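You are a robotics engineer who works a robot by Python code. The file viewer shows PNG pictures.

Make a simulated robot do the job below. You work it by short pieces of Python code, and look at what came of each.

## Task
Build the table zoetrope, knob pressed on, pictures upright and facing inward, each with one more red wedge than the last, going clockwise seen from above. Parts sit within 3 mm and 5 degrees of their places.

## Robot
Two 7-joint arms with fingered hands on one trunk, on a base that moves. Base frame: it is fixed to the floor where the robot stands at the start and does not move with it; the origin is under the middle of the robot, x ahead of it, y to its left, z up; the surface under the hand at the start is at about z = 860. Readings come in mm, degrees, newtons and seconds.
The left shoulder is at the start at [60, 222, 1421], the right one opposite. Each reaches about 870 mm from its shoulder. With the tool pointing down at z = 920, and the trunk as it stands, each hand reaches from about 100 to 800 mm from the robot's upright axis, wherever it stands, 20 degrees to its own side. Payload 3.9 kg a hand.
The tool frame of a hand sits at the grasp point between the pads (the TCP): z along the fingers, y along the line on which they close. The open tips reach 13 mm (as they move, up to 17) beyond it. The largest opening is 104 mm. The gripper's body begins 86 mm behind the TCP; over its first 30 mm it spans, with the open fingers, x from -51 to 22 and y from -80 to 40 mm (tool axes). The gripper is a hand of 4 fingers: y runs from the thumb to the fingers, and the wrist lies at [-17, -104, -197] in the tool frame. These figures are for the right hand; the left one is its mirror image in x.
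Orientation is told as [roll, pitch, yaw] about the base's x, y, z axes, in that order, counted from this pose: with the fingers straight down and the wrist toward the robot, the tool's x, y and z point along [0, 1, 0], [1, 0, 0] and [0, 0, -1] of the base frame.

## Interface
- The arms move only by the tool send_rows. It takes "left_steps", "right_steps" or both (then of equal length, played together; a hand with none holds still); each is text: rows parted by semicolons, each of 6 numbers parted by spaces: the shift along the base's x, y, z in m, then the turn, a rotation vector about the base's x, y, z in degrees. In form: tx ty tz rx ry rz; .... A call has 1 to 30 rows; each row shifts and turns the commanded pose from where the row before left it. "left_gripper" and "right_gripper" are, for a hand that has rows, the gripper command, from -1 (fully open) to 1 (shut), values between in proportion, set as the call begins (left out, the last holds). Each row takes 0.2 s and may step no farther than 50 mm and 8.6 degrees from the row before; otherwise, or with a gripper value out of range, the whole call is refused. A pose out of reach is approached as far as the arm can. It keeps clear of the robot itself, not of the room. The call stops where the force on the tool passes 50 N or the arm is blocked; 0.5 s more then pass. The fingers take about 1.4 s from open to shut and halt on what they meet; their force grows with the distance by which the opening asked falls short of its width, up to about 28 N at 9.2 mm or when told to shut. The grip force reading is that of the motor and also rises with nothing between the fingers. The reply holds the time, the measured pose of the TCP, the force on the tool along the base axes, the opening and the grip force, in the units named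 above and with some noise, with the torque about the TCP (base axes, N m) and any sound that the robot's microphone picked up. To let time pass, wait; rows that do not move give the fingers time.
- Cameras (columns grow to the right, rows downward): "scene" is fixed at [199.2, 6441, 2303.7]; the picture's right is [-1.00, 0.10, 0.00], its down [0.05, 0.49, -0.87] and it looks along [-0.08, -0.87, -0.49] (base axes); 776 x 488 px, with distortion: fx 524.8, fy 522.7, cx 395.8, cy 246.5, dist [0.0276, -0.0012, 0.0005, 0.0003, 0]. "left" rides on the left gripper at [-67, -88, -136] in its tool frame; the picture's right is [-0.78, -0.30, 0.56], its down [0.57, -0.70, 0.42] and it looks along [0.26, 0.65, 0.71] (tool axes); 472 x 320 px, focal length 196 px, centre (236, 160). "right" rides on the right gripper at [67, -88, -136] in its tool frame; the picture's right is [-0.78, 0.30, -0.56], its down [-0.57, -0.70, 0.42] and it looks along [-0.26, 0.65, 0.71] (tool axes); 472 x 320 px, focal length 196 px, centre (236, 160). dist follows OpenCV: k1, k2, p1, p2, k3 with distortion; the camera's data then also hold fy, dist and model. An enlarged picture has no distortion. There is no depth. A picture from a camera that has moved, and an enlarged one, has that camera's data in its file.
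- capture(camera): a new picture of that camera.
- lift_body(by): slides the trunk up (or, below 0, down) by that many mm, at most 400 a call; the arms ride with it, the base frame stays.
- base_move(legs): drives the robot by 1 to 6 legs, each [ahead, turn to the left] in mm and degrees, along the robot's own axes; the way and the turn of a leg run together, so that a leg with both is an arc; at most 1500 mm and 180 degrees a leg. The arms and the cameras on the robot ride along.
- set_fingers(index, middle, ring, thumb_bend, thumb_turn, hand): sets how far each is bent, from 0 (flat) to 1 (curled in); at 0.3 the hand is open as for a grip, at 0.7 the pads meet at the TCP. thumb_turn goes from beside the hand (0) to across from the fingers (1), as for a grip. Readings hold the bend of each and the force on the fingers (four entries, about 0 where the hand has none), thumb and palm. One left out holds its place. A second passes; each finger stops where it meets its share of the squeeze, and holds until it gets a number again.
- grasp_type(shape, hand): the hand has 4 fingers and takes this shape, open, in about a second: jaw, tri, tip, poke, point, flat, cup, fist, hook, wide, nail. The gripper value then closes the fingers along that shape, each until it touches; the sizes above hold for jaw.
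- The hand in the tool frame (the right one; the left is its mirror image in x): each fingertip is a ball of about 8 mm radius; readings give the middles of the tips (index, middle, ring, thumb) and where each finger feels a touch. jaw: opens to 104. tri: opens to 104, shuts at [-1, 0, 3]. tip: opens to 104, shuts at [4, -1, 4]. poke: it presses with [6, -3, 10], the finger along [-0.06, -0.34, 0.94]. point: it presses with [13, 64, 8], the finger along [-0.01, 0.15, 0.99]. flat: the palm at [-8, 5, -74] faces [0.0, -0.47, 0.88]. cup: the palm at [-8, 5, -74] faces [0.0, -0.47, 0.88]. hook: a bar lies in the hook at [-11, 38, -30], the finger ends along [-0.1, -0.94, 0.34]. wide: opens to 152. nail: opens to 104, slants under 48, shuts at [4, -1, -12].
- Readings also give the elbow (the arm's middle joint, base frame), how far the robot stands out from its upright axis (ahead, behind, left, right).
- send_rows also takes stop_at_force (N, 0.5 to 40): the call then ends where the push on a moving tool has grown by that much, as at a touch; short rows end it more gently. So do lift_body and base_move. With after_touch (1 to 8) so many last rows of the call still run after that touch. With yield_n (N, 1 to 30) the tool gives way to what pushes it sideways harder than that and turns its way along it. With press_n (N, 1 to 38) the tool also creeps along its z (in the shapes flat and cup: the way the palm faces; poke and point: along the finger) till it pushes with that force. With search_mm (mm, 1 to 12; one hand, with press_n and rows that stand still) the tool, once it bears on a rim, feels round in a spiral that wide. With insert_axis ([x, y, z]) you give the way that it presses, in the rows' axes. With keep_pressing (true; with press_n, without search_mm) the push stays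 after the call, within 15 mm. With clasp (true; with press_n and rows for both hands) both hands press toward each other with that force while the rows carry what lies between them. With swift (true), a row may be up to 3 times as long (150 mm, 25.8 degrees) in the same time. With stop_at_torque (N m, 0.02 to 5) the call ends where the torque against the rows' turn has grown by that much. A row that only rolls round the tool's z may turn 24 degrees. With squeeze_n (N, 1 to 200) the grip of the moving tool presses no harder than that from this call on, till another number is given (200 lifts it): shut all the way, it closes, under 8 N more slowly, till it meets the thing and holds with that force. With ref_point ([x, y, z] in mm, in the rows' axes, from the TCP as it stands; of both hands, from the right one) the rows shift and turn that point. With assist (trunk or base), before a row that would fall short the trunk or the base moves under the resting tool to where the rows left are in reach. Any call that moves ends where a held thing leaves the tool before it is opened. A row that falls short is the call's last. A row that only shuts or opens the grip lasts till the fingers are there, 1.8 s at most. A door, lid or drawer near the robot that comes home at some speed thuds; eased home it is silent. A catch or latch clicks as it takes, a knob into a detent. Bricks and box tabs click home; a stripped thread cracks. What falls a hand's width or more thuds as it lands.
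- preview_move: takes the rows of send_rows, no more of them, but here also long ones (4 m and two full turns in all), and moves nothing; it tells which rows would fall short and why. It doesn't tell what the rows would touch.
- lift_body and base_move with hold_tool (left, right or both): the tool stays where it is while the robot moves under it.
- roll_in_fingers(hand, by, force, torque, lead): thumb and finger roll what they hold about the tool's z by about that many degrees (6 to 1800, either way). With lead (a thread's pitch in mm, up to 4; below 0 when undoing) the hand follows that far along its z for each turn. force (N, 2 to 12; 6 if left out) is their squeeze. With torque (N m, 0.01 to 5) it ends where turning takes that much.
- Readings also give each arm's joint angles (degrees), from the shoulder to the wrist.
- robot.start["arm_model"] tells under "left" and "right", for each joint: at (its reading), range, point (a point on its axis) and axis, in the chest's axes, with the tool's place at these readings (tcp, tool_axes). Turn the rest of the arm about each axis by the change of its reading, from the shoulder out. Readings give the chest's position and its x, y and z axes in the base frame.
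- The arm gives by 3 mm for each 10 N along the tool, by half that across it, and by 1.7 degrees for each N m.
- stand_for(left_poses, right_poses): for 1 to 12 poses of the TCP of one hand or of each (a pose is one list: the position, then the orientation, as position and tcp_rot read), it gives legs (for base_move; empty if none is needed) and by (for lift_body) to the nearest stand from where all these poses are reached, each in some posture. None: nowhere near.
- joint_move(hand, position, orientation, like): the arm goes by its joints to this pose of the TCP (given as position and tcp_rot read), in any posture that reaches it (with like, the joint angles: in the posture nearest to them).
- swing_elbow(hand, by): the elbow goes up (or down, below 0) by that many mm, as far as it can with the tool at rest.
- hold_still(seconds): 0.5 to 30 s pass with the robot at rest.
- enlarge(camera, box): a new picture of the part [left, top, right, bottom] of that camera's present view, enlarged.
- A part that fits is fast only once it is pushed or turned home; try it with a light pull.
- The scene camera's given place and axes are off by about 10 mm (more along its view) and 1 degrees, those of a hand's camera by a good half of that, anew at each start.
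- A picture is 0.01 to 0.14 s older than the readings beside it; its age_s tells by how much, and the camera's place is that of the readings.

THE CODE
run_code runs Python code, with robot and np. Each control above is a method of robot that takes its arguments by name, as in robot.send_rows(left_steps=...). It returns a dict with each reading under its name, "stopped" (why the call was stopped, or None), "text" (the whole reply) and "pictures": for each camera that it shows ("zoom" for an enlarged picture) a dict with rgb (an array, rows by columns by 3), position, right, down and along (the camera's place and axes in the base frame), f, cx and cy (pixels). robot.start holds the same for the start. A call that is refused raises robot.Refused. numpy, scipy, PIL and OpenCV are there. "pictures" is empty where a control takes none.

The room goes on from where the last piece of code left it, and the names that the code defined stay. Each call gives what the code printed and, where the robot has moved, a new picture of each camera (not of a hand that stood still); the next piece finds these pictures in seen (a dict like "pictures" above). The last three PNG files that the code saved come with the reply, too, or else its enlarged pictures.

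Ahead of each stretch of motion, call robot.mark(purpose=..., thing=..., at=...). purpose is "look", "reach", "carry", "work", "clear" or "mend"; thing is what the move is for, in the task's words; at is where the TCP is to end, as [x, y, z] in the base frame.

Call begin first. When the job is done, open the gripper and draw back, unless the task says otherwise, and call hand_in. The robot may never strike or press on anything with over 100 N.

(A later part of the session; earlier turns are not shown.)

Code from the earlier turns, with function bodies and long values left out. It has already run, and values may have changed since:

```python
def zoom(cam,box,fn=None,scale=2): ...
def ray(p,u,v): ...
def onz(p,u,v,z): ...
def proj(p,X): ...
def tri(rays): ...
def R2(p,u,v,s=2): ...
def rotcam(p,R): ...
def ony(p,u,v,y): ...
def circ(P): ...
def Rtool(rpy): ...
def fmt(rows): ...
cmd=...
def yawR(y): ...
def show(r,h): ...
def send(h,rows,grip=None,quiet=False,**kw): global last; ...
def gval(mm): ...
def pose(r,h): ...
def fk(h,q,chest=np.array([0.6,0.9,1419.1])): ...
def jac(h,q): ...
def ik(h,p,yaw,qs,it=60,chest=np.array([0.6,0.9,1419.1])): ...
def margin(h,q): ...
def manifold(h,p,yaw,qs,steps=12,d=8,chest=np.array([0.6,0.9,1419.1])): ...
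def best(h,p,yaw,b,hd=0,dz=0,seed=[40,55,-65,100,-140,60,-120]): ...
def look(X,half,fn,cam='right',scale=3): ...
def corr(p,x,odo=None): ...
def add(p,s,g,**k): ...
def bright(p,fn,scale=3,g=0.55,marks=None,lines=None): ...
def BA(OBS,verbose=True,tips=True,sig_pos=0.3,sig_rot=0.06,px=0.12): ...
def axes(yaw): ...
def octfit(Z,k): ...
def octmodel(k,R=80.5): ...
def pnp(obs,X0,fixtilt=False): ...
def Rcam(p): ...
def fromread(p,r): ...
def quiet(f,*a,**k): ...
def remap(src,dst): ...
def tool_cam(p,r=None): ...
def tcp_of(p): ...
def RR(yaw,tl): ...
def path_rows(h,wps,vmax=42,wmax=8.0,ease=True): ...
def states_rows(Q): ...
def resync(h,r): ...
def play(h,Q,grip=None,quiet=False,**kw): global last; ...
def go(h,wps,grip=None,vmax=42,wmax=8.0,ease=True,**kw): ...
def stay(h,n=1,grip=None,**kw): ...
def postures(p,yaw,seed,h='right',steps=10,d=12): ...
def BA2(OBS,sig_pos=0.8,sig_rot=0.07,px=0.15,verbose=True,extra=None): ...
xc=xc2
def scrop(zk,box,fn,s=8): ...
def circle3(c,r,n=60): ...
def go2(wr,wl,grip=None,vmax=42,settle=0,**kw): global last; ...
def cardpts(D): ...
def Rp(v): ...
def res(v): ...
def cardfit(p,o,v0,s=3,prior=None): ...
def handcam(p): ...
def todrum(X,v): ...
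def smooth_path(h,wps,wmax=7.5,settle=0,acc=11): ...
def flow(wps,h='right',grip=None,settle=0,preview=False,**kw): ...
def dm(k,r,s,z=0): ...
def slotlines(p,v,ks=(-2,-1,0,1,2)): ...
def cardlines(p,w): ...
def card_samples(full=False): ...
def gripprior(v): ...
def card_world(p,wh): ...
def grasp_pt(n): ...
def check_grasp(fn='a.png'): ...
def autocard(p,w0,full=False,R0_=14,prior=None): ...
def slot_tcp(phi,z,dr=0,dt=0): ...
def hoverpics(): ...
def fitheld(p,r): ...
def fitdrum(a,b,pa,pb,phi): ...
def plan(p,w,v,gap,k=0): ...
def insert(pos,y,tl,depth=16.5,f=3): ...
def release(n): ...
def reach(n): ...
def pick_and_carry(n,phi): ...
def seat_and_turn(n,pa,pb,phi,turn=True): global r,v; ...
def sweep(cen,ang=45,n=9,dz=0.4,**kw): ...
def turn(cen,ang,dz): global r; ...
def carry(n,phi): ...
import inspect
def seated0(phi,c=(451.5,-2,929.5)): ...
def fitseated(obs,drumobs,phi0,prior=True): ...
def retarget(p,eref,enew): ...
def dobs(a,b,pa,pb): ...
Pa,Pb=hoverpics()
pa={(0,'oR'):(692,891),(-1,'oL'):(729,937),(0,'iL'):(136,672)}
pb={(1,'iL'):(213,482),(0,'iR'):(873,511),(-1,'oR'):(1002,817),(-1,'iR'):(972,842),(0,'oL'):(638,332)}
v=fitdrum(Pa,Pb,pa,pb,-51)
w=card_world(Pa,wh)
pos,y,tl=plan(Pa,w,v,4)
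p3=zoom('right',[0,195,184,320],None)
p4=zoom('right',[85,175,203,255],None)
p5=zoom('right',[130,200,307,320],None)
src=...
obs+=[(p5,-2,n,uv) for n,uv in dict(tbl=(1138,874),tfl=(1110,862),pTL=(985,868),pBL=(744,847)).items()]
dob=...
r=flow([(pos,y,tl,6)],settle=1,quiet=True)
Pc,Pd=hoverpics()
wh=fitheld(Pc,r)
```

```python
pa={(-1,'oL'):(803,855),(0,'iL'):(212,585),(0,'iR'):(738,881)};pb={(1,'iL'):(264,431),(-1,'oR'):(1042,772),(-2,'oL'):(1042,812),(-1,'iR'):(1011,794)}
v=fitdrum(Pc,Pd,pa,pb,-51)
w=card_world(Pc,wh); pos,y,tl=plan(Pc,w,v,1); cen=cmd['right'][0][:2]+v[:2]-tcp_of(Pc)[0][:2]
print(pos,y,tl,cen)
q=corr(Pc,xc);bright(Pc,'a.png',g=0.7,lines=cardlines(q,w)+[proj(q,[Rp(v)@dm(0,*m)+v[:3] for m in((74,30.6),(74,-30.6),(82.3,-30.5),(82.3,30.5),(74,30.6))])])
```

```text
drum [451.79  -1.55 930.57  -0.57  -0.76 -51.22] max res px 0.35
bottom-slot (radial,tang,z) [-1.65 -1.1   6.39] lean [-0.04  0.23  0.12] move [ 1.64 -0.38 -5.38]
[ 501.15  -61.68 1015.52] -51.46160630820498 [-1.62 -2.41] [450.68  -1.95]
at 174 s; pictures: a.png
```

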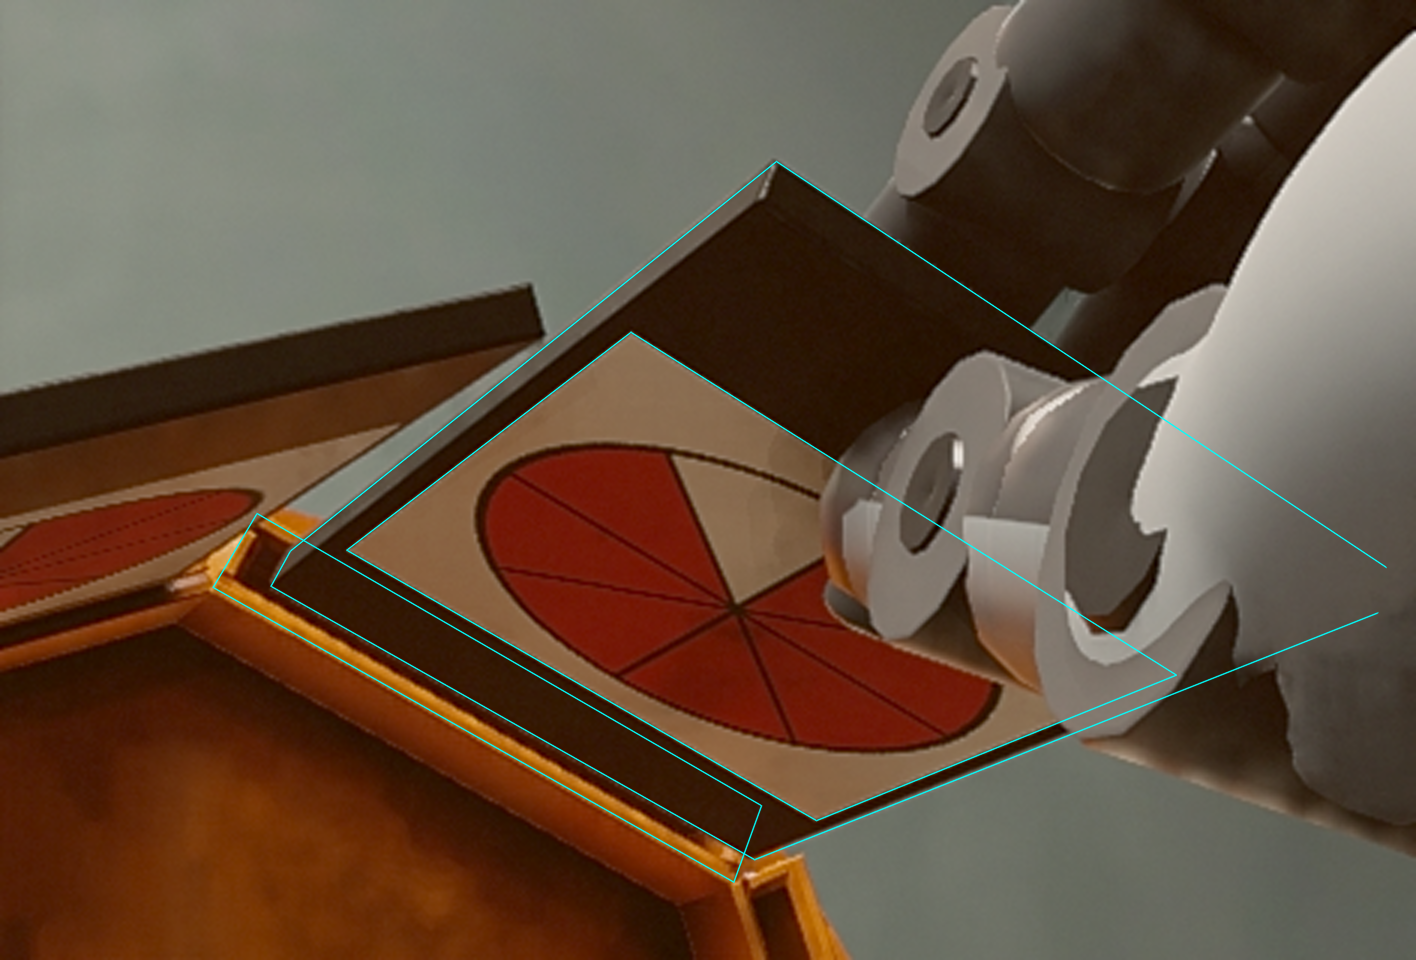

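```python
r=insert(pos,y,tl,depth=15.5)
p=zoom('right',[150,165,268,245],None); w=card_world(p,fitheld(p,r)); print(w, r['right_position'], cmd['right'][0]); bright(p,'a.png',g=0.7,scale=2)
```

```text
went below the lip by 14.5 force [1.0, -1.3, 1.7] | None
in hand [ 0.1  -1.75 10.12 -0.99  1.9   0.12] (74, 74, 0.08, np.float64(0.01)) grip level -0.35 tips -0.6
[ 500.12  -62.48 1011.7    -0.67   -0.26  -51.46] [500.2, -63.2, 1000.5] [ 501.15  -61.68 1000.02]
at 175 s; pictures: scene, right, a.png
```

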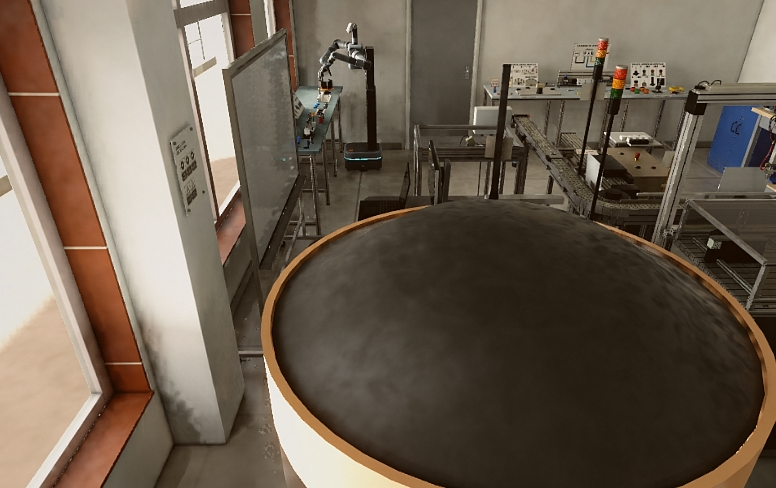

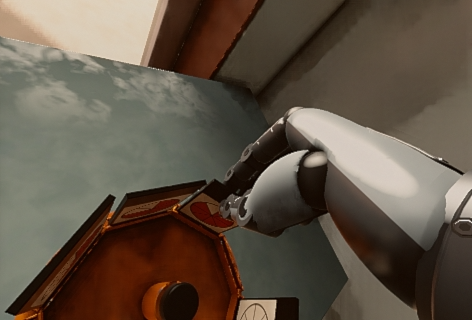

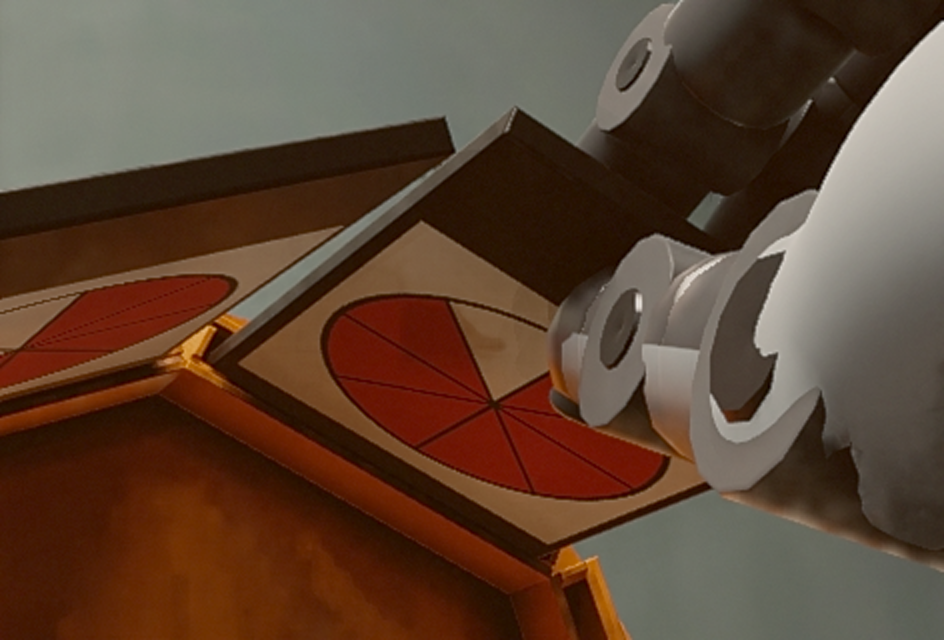

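```python
w=turn(cen,46,0.6)
```

```text
turned [0.8, -0.7, 0.6] None [528.8, -7.1, 1001.4] [ 528.71   -7.15 1000.62]
in hand [ 0.29 -1.93  9.62 -0.89  2.12  0.15] (74, 72, 0.07, np.float64(0.2)) grip level -0.2 tips -0.6
now [ 529.35   -9.65 1011.87   -0.52   -0.24   -5.39]
at 177 s; pictures: scene, right, b.png
```

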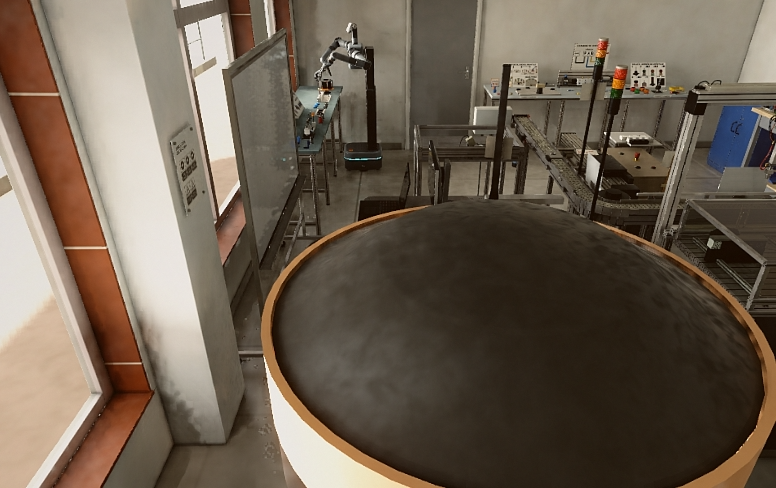

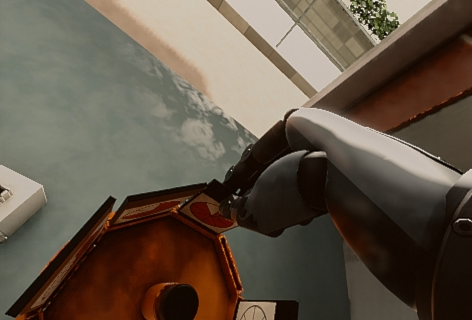

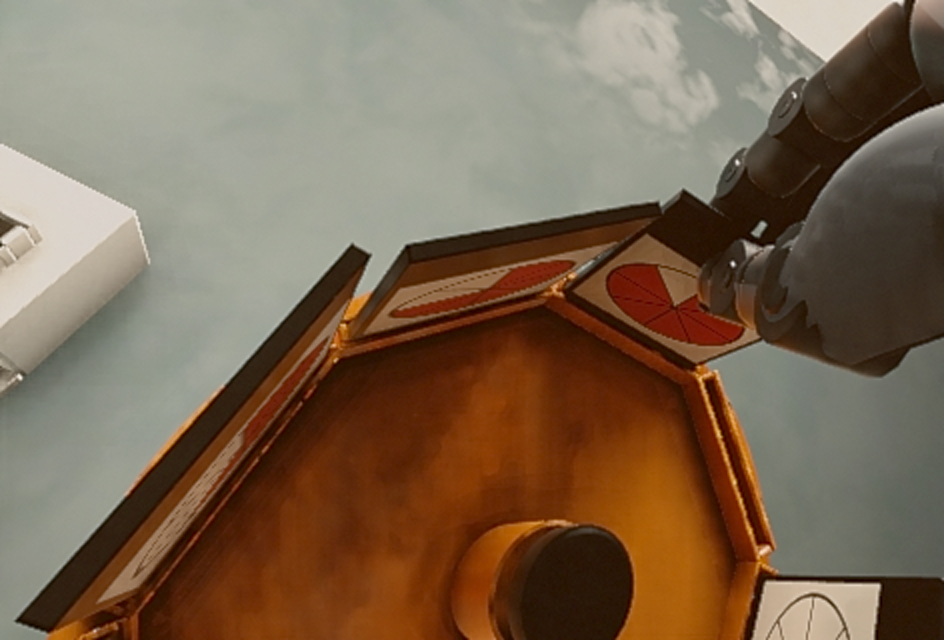

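```python
p3=zoom('right',[0,190,192,320],None);bright(p3,'a.png',g=0.6)
p4=zoom('right',[100,165,218,245],None);bright(p4,'b.png',g=0.6)
p5=zoom('right',[130,200,307,320],None);bright(p5,'c.png',g=0.6)
```

```text
at 177 s; pictures: a.png, b.png, c.png
```

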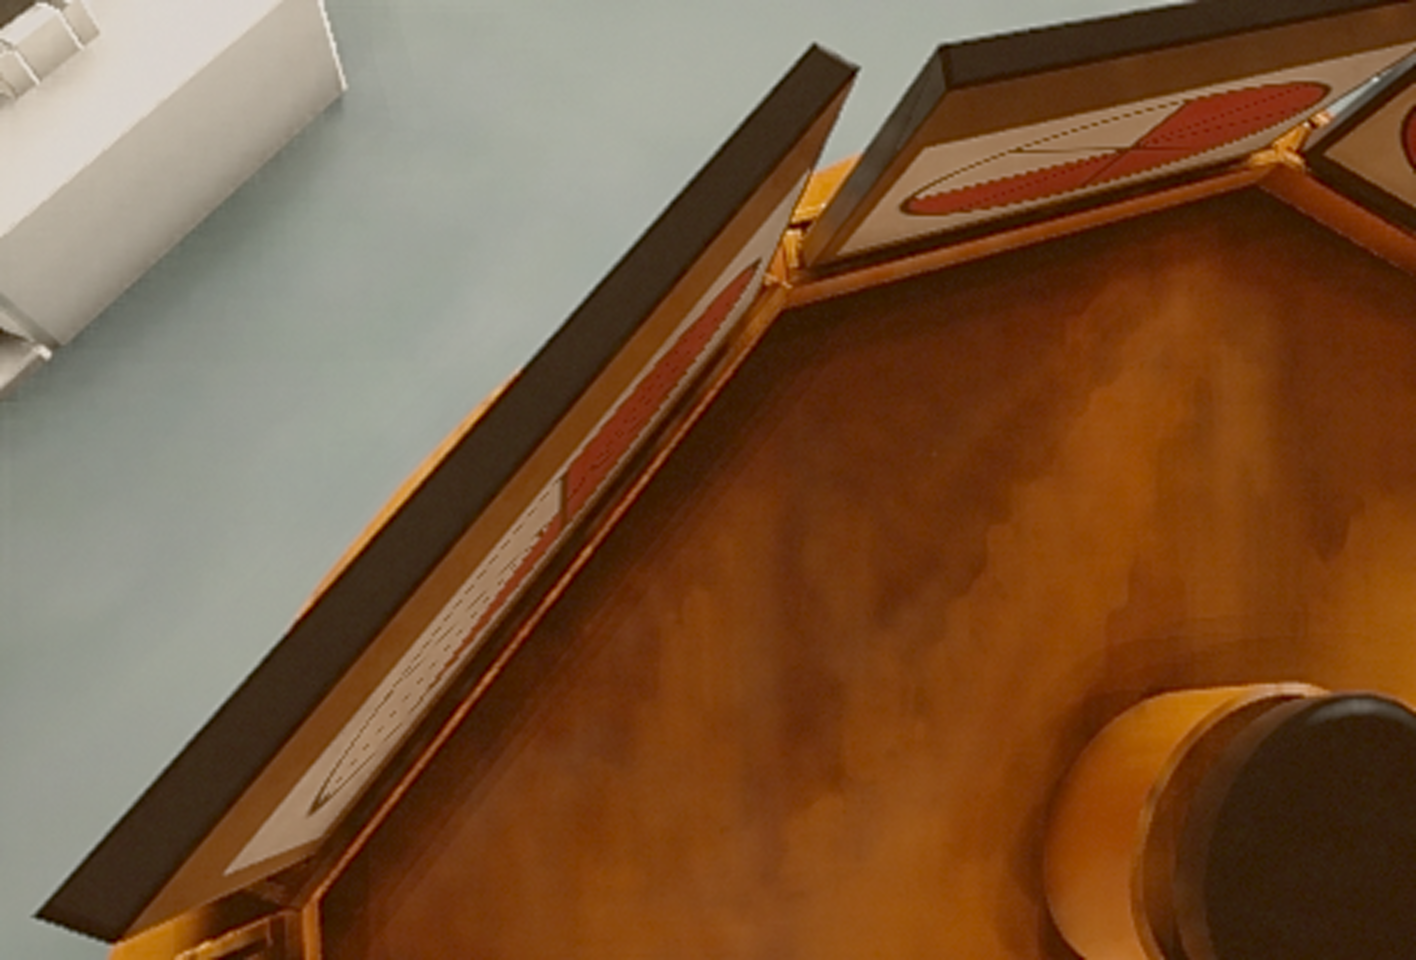

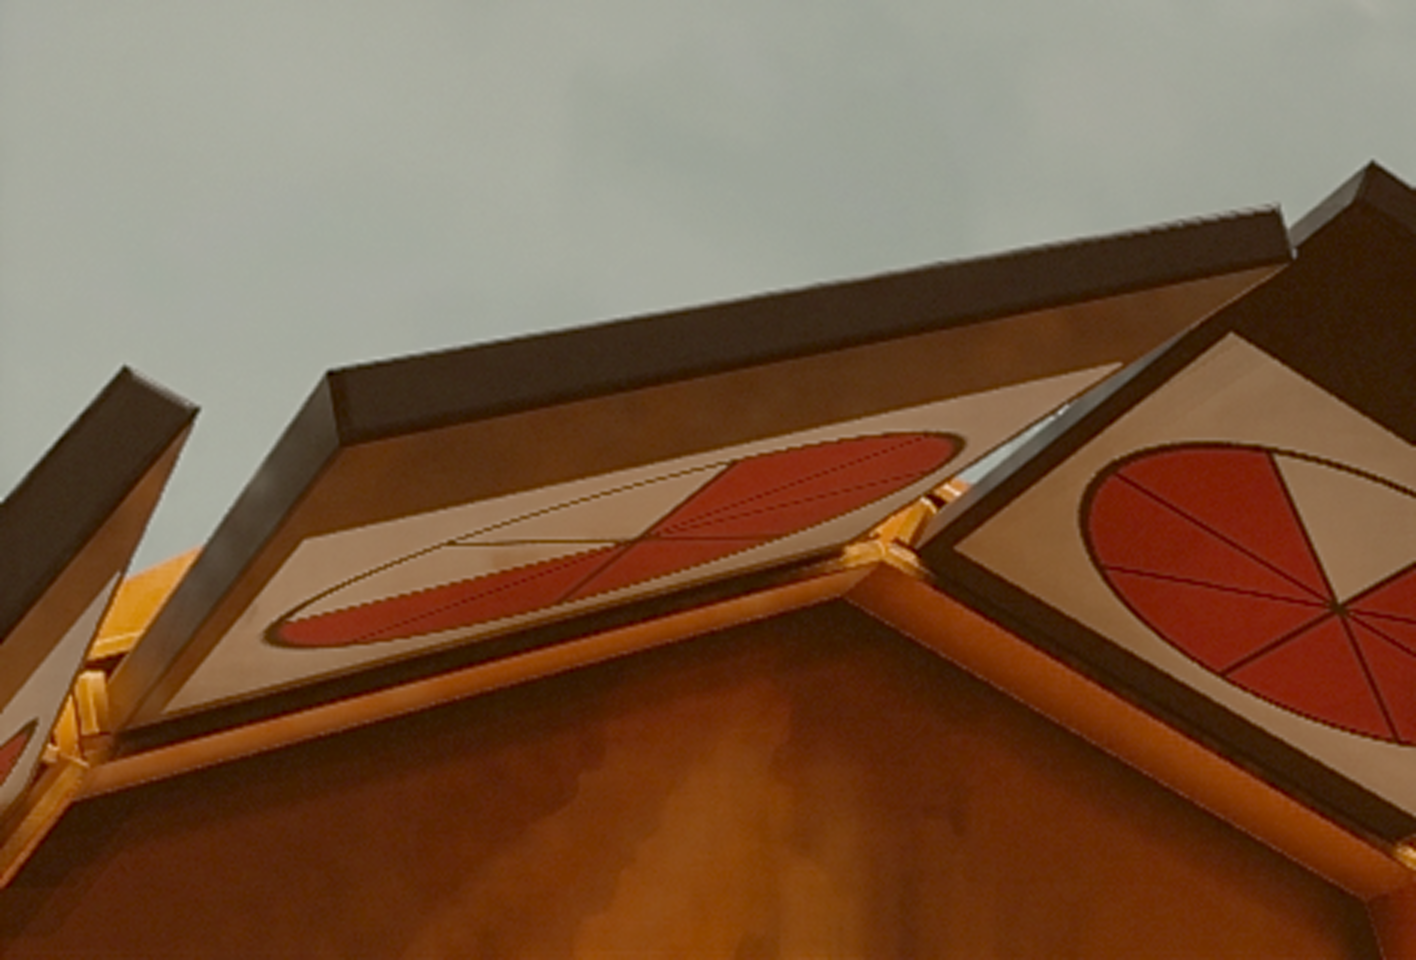

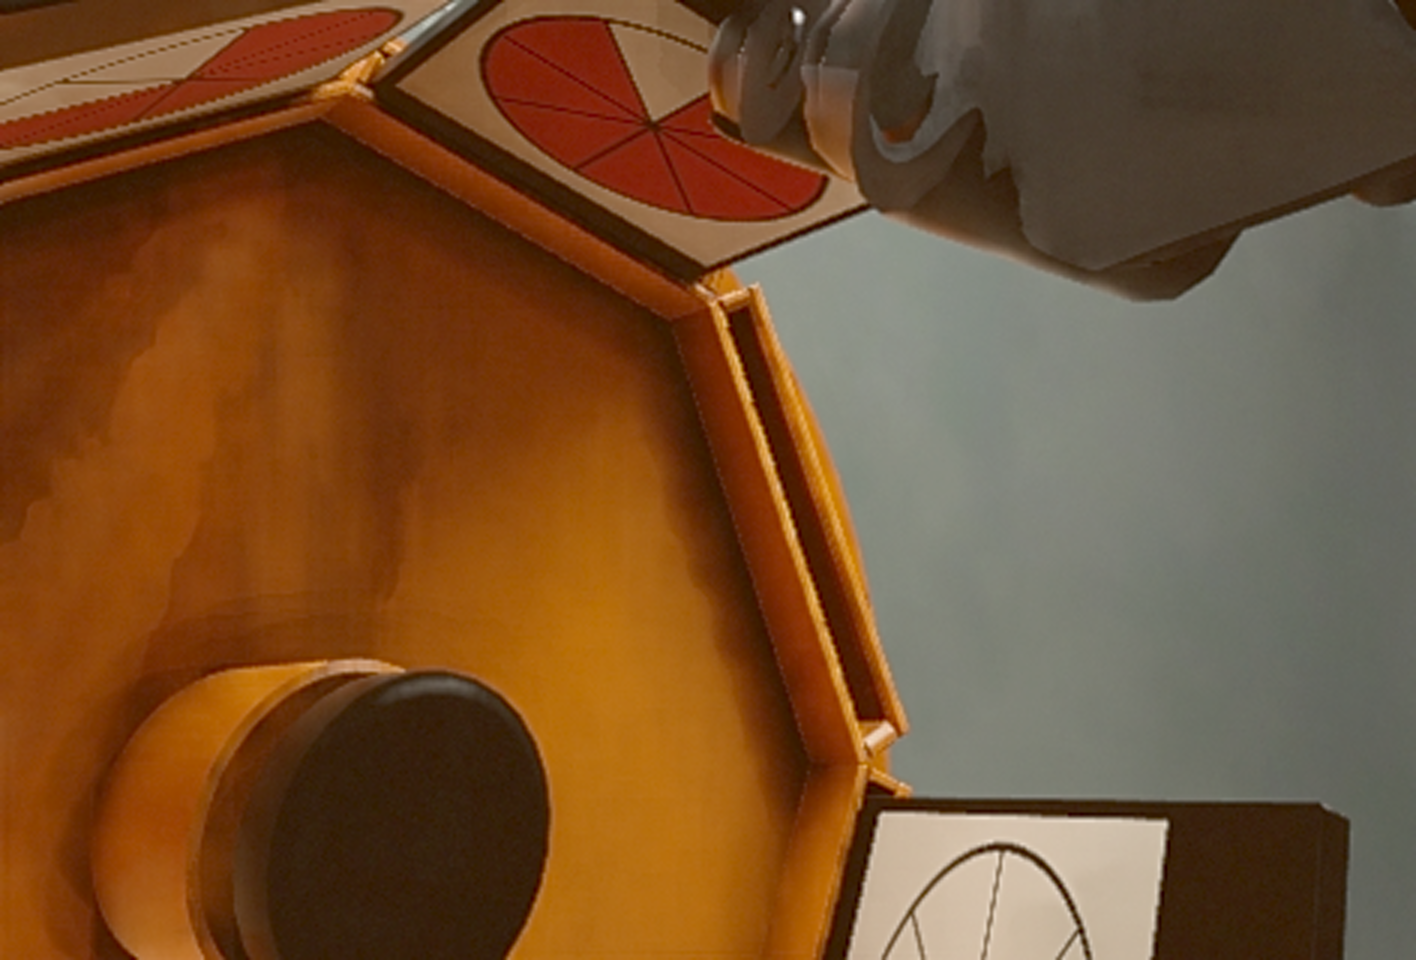

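```python
obs=[(p4,1,n,uv) for n,uv in dict(tbl=(328,372),tfl=(340,446),tbr=(1279,205),tfr=(1296,260),pTL=(303,539),pTR=(1119,362),pBL=(159,715),c=(638,541),ct=(737,462),cb=(561,600)).items()]
obs+=[(p3,2,n,uv) for n,uv in dict(tbr=(815,42),tfr=(860,69),tbl=(34,916),tfl=(112,941),pTL=(223,876),pBL=(320,838),ct=(563,479),cb=(563,525)).items()]
obs+=[(p5,-2,n,uv) for n,uv in dict(tbl=(1351,820),tfl=(1322,803),pTL=(1169,820),pBL=(880,811),cl=(1003,847)).items()]
dob=[(p3,2,'iL',(313,905)),(p4,1,'iL',(88,768)),(p4,0,'iL',(884,556)),(p5,0,'iR',(715,301)),(p5,-1,'oL',(759,284)),(p5,-1,'oR',(910,731)),(p5,-2,'oL',(912,788)),(p5,-1,'iR',(863,763))]
vv=fitseated(obs,dob,-5)
```

```text
drum [452.17  -2.98 927.95  -0.77  -0.28  -5.94] max res 0.9250123976768834
slot -2 bottom radial,tang, lean out, yaw [ 0.15 -0.51 -2.61 -0.62] dz 0.98
slot 1 bottom radial,tang, lean out, yaw [ 0.59  0.15 -3.47 -0.15] dz 2.26
slot 2 bottom radial,tang, lean out, yaw [ 0.6  -0.31 -0.19 -0.23] dz 2.5
at 177 s; pictures: none, as the robot has not moved
```

```python
release(7)
wps=reach(8); flow(wps,preview=True)
r=flow(wps); wh=check_grasp()
```

```text
opened 29.3 [0.3, 0.2, 0.1] [528.6, -7.0, 1001.3] [ 528.71   -7.15 1000.62]
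18 rows every row is in reach
t 182.9 stopped None
  position [505.4, 335.2, 992.0]
  tcp_rot [-0.2, 0.0, -4.8]
  force [0.1, 0.2, 1.1]
  ft_torque [-0.01, -0.01, -0.01]
  opening 29.3
  grip_force 0.0
  finger forces [0.1, 0.1, 0.0, 0.0, 0.1, 0.0]
  fingertips [[8.3, 22.9, 3.7], [-11.7, 23.4, 4.0], [-30.2, -7.2, -54.0], [-0.3, -24.4, 2.7]]
  joint angles [80.7, 15.9, -88.0, 88.4, -136.7, 79.6, -78.5]
  elbow [410.4, 7.9, 1321.0]
  ["right joints allow a turn about the tool's z of: [90.0, -60.0]", 'stops so far: 1']
card in hand [-0.44 -1.59 10.62  0.18 -0.08  0.01] (63, 62, 0.07, np.float64(0.16))
at 183 s; pictures: scene, right, a.png
```

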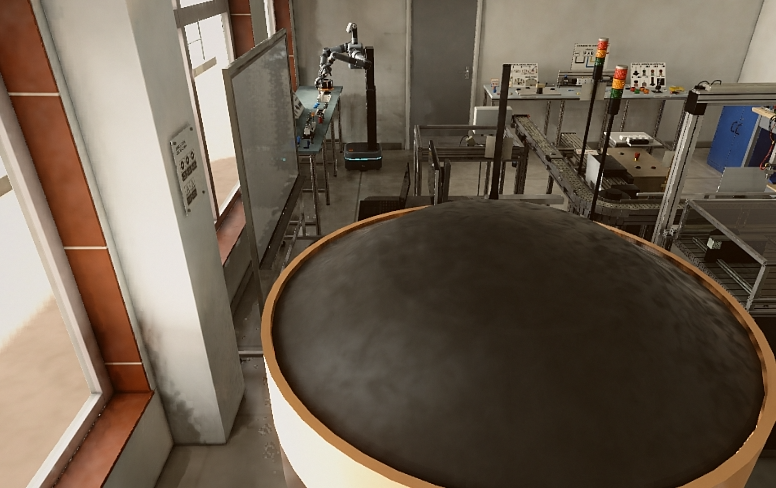

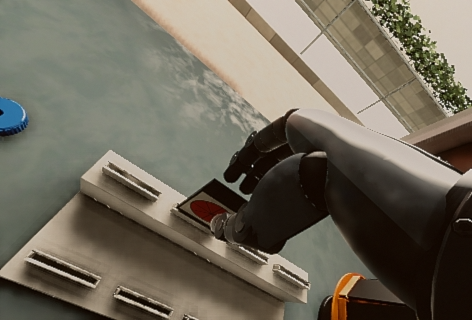

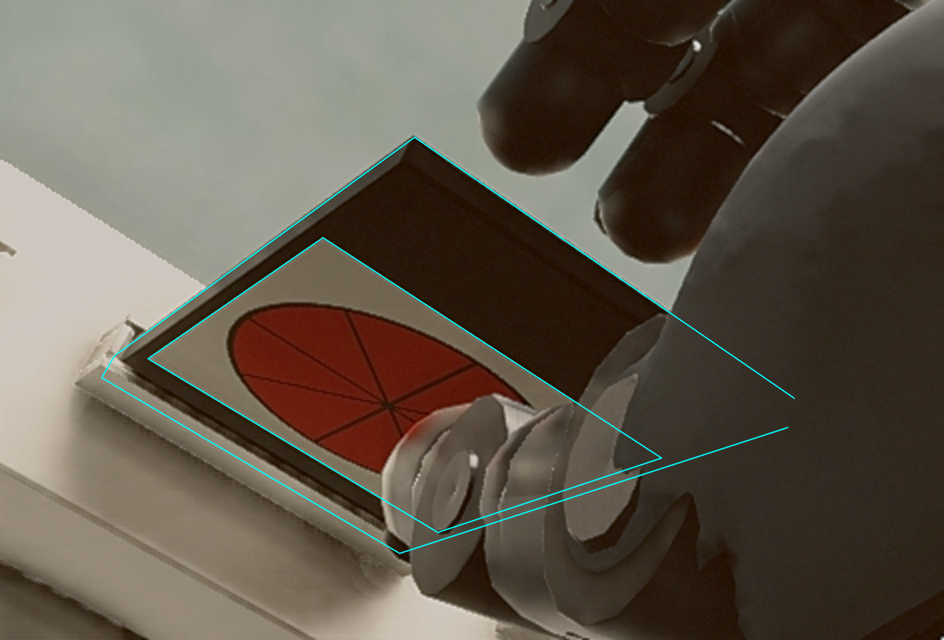

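```python
exec(inspect.getsource(carry).replace('dr=3,dt=-1','dr=3,dt=0.8'))
r=pick_and_carry(8,-50.7); Pa,Pb=hoverpics(); wh=fitheld(Pa,r)
```

```text
[0.8, 2.1, 0.0, 0.0, 3.0, 0.1] [[6.6, -0.3, 3.2], [-10.8, 0.1, 3.6], None, [0.0, -3.6, 3.5]]
Traceback (most recent call last):
  File "code129", line 2, in <module>
    r=pick_and_carry(8,-50.7); Pa,Pb=hoverpics(); wh=fitheld(Pa,r)
  File "code80", line 10, in pick_and_carry
    assert r['right_finger forces'][4]>4
           ^^^^^^^^^^^^^^^^^^^^^^^^^^^^^
AssertionError
at 185 s; pictures: scene, right
```

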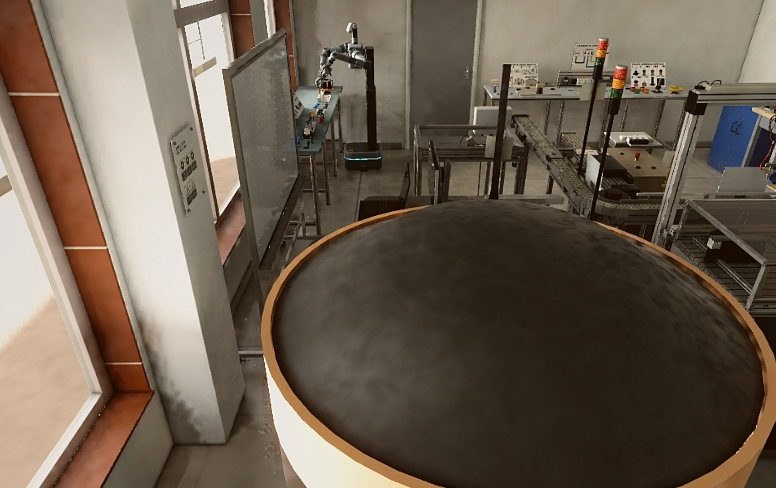

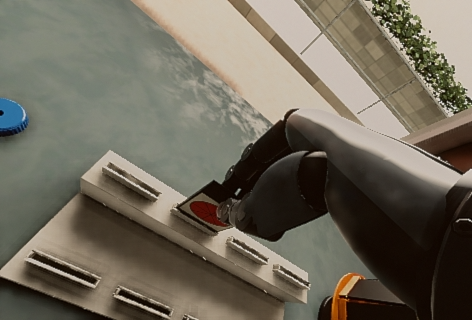

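```python
c_=robot.capture(camera='right');print({k:c_[k] for k in c_ if k.startswith('right_') and k in('right_finger forces','right_grip_force','right_opening','right_fingertips','right_force')},c_['text'][:300])
```

```text
{} taken
at 185 s; pictures: none, as the robot has not moved
```

```python
r=robot.hold_still(seconds=0.5);print(r['right_finger forces'],r['right_grip_force'],r['right_force'])
if r['right_finger forces'][4]>6:
    wps=carry(8,-50.7);flow(wps,preview=True);r=flow(wps,settle=1);Pa,Pb=hoverpics(); wh=fitheld(Pa,r)
```

```text
[4.6, 7.6, 0.0, 0.0, 11.9, 0.1] 11.7 [0.1, -0.6, -0.2]
22 rows every row is in reach
t 190.2 stopped None
  position [503.3, -66.4, 1028.1]
  tcp_rot [-0.4, -2.7, -51.2]
  force [-0.7, -0.7, 0.9]
  ft_torque [0.01, 0.01, 0.03]
  opening 0.0
  grip_force 12.3
  finger forces [5.0, 6.5, 0.0, 0.0, 11.5, 0.0]
  fingertips [[7.4, 8.3, 4.1], [-10.8, 4.2, 4.7], [-30.1, -4.3, -64.2], [0.6, -9.2, 3.2]]
  joint angles [69.0, 77.3, -86.0, 120.9, -134.7, 85.0, -62.1]
  elbow [275.7, -252.5, 1385.3]
  ["right joints allow a turn about the tool's z of: [270.0, -70.0]", 'stops so far: 1']
tcp [ 504.16  -65.24 1029.63] cmd [ 504.33  -64.84 1030.  ]
in hand [ -0.99  -0.92  10.81  -0.36   1.47 -10.66] (74, 74, 0.08, np.float64(0.17)) grip level -1.36 tips -1.47
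at 190 s; pictures: scene, right, a.png, b.png
```

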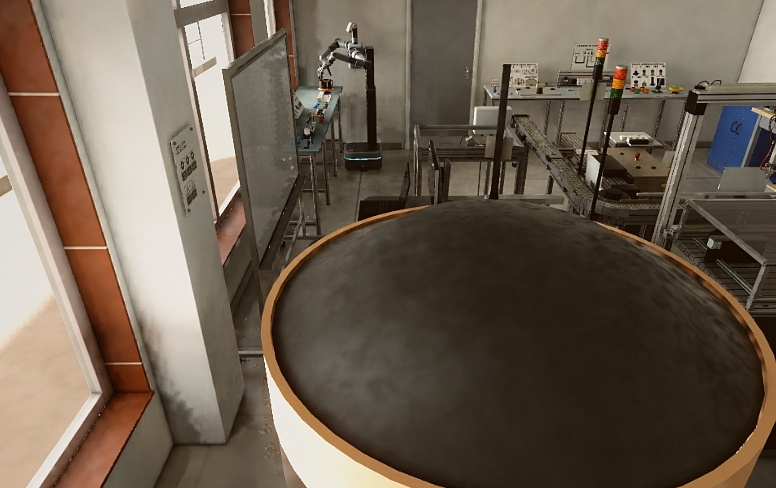

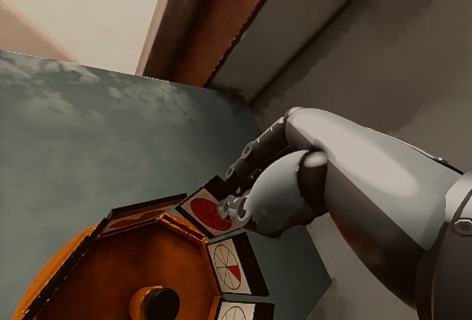

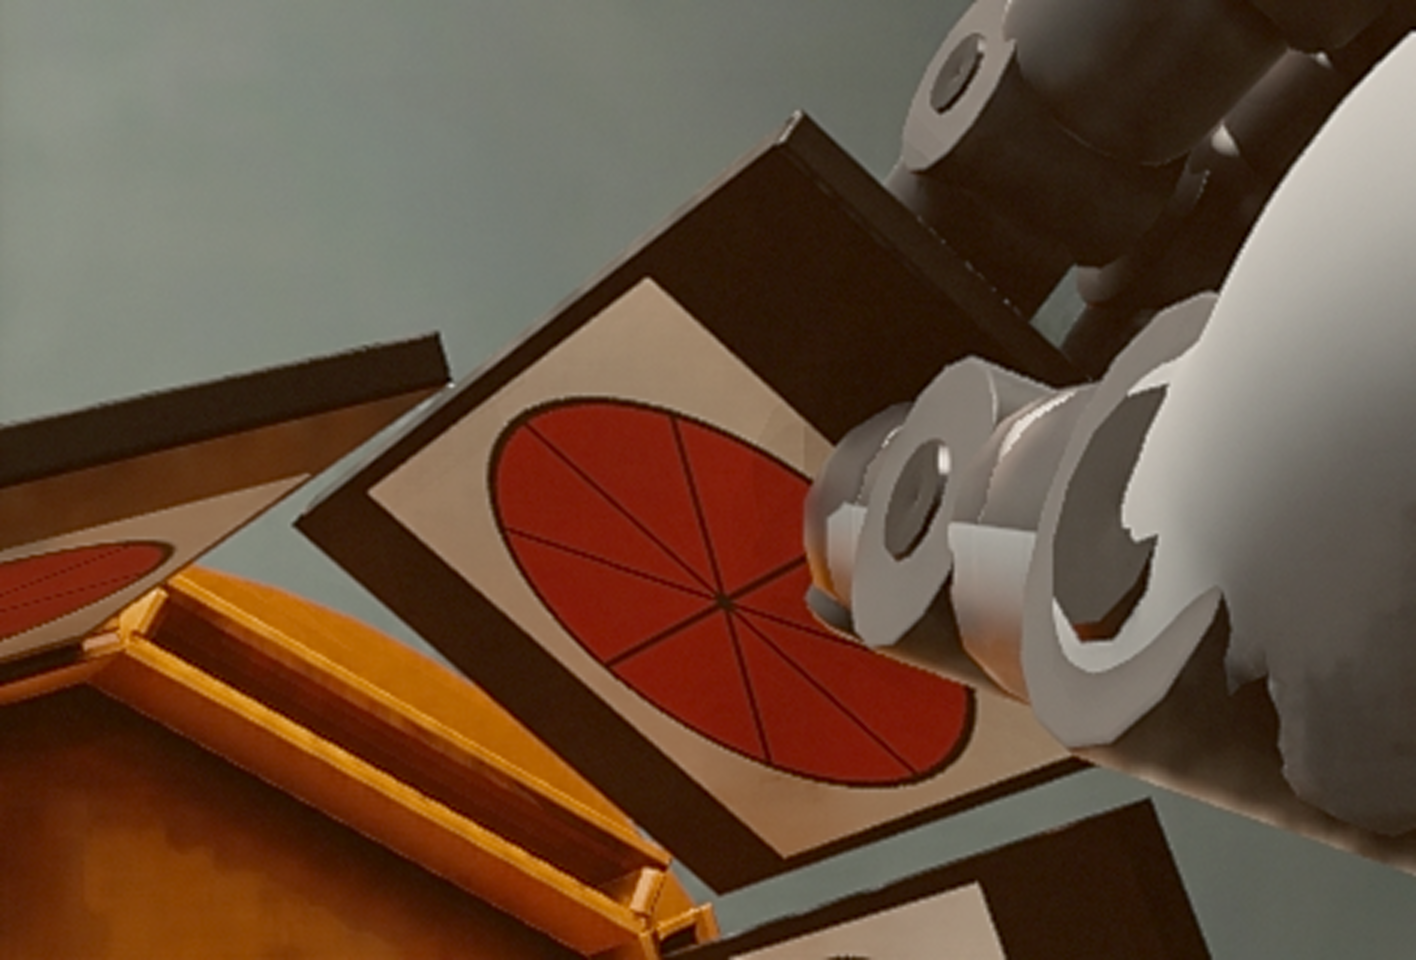

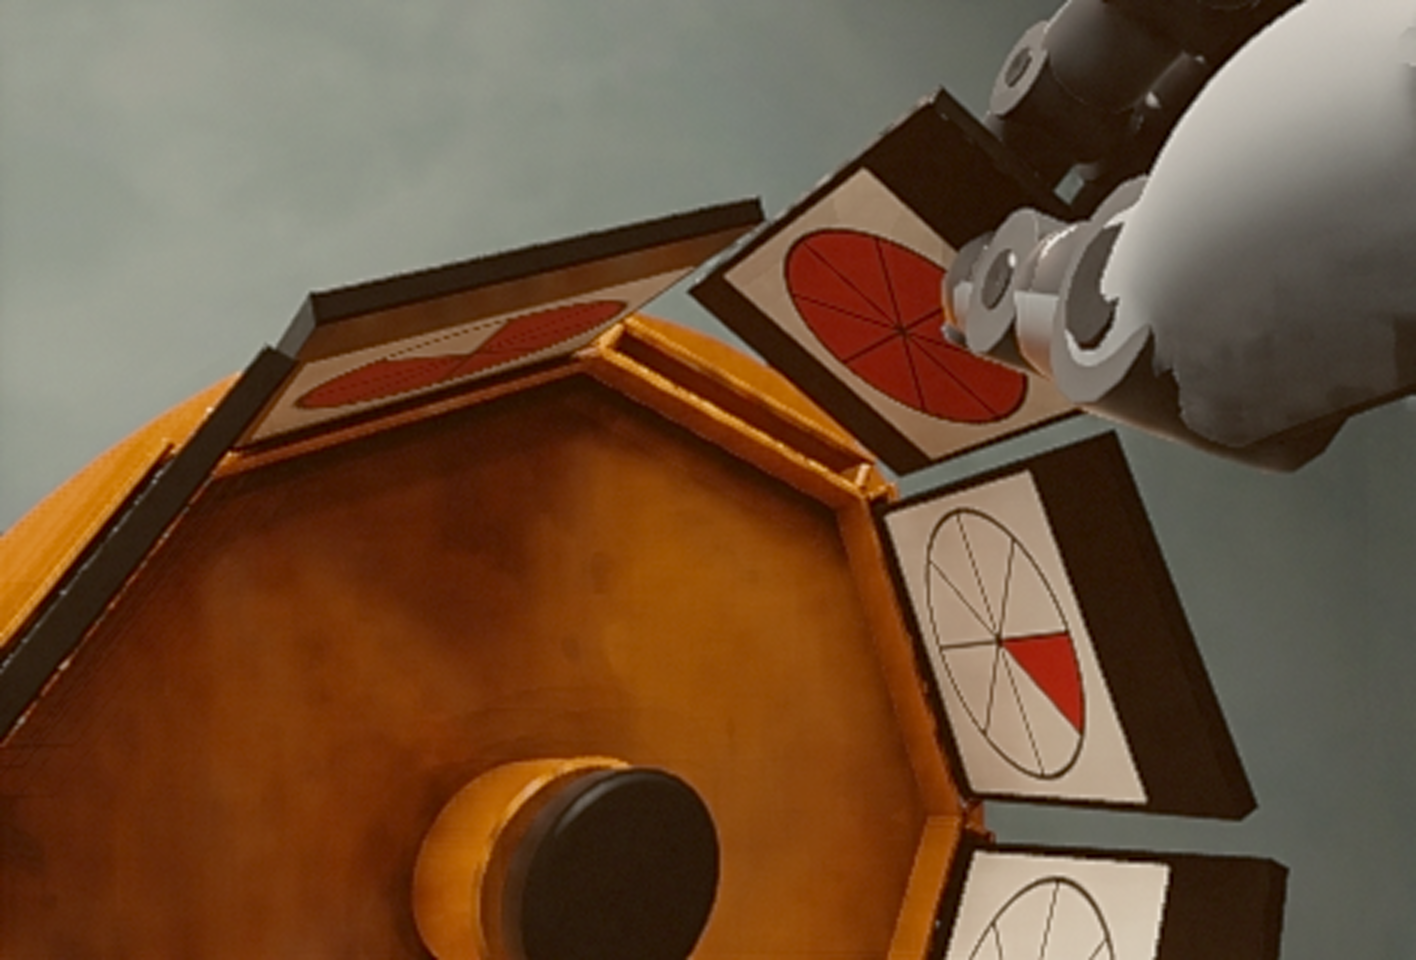

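```python
pa={(0,'oL'):(170,573),(0,'oR'):(672,860),(-1,'oL'):(711,905),(0,'iL'):(124,642),(0,'iR'):(648,937)};pb={(-1,'iR'):(962,816),(-2,'oL'):(996,836)}
v=fitdrum(Pa,Pb,pa,pb,-51)
w=card_world(Pa,wh); pos,y,tl=plan(Pa,w,v,4); print(w,pos,y,tl)
obs=[(Pb,1,'tbl',(310,292)),(Pb,1,'tbr',(760,197)),(Pb,1,'tfr',(766,221)),(Pb,1,'pTL',(305,363)),(Pb,1,'pTR',(692,267)),(Pb,1,'pBL',(250,443)),(Pb,1,'c',(474,356)),
 (Pb,-1,'pTL',(1029,470)),(Pb,-1,'pBL',(884,516)),(Pb,-1,'pBR',(973,792)),(Pb,-1,'pTR',(1147,803)),(Pb,-1,'c',(1000,641)),(Pb,-1,'tbr',(1257,806)),(Pb,-1,'tfr',(1241,820)),(Pb,-1,'tbl',(1116,431)),
 (Pb,-2,'pTL',(1170,866)),(Pb,-2,'pBL',(973,851)),(Pb,-2,'tbl',(1289,869)),(Pb,-2,'tfl',(1270,859)),(Pb,-2,'cl',(1058,878)),(Pb,2,'tbr',(269,346)),(Pb,2,'tfr',(298,362))]
vv=fitseated(obs,dobs(Pa,Pb,pa,pb),-51)
q=corr(Pa,xc);bright(Pa,'a.png',g=0.7,lines=cardlines(q,w)+[proj(q,[Rp(v)@dm(0,*m)+v[:3] for m in((74,30.6),(74,-30.6),(82.3,-30.5),(82.3,30.5),(74,30.6))])])
```

```text
drum [453.25  -2.08 929.22  -0.13   0.05 -50.86] max res px 0.31
bottom-slot (radial,tang,z) [ 3.69 -2.58 17.4 ] lean [ -0.73  -1.28 -11.05] move [ -0.14   2.67 -13.39]
[ 502.58  -64.59 1040.38   -1.47   -0.1   -61.91] [ 504.18  -62.17 1016.61] -40.18395937034642 [-0.5  -1.93]
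drum [453.25  -2.17 929.04  -0.16   0.14 -50.88] max res 0.6775356885330694
slot -2 bottom radial,tang, lean out, yaw [ 0.52  0.13  0.97 -0.92] dz -1.1
slot -1 bottom radial,tang, lean out, yaw [ 0.89 -0.75 -3.02  0.03] dz 0.06
slot 1 bottom radial,tang, lean out, yaw [-0.54  0.2  -1.35 -0.04] dz 0.36
slot 2 bottom radial,tang, lean out, yaw [ 0.01 -0.75 -3.17 -0.46] dz -3.36
at 190 s; pictures: a.png
```

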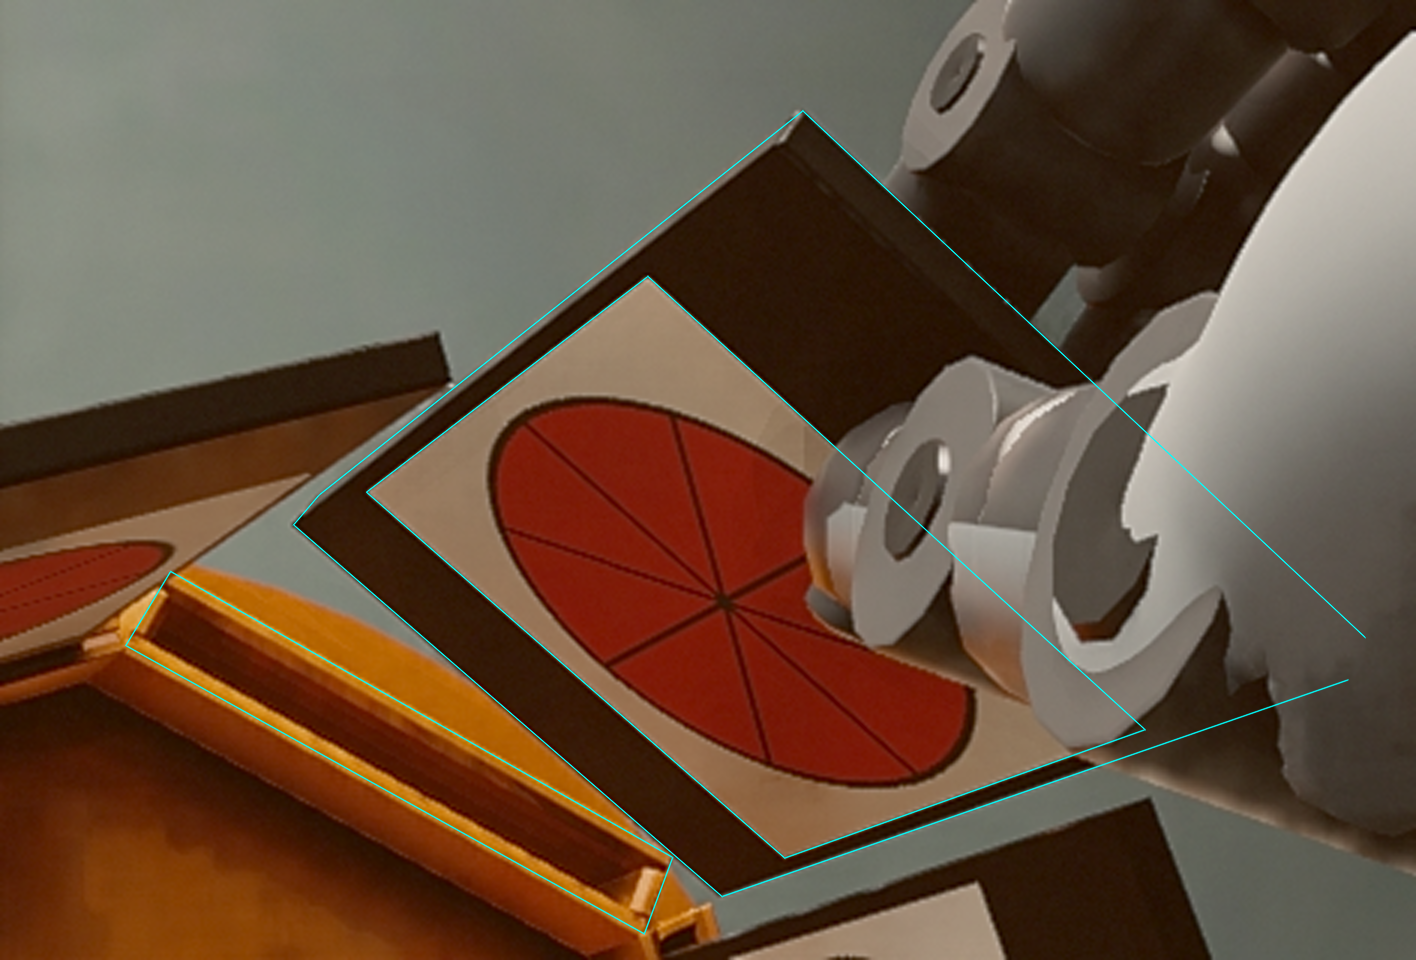

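```python
pos,y,tl=plan(Pa,w,v,5.5)
r=flow([(pos,y,tl,4)],settle=1,quiet=True); print(r['right_force']); Pc,Pd=hoverpics(); wh=fitheld(Pc,r)
```

```text
bottom-slot (radial,tang,z) [ 3.69 -2.58 17.4 ] lean [ -0.73  -1.28 -11.05] move [ -0.14   2.67 -11.89]
[-0.4, -1.1, -0.1]
tcp [ 503.84  -62.75 1015.97] cmd [ 504.18  -62.17 1018.11]
in hand [ -0.93  -0.92  10.67  -0.42   1.49 -10.77] (74, 73, 0.08, np.float64(0.09)) grip level -1.3 tips -1.47
at 191 s; pictures: scene, right, a.png, b.png
```

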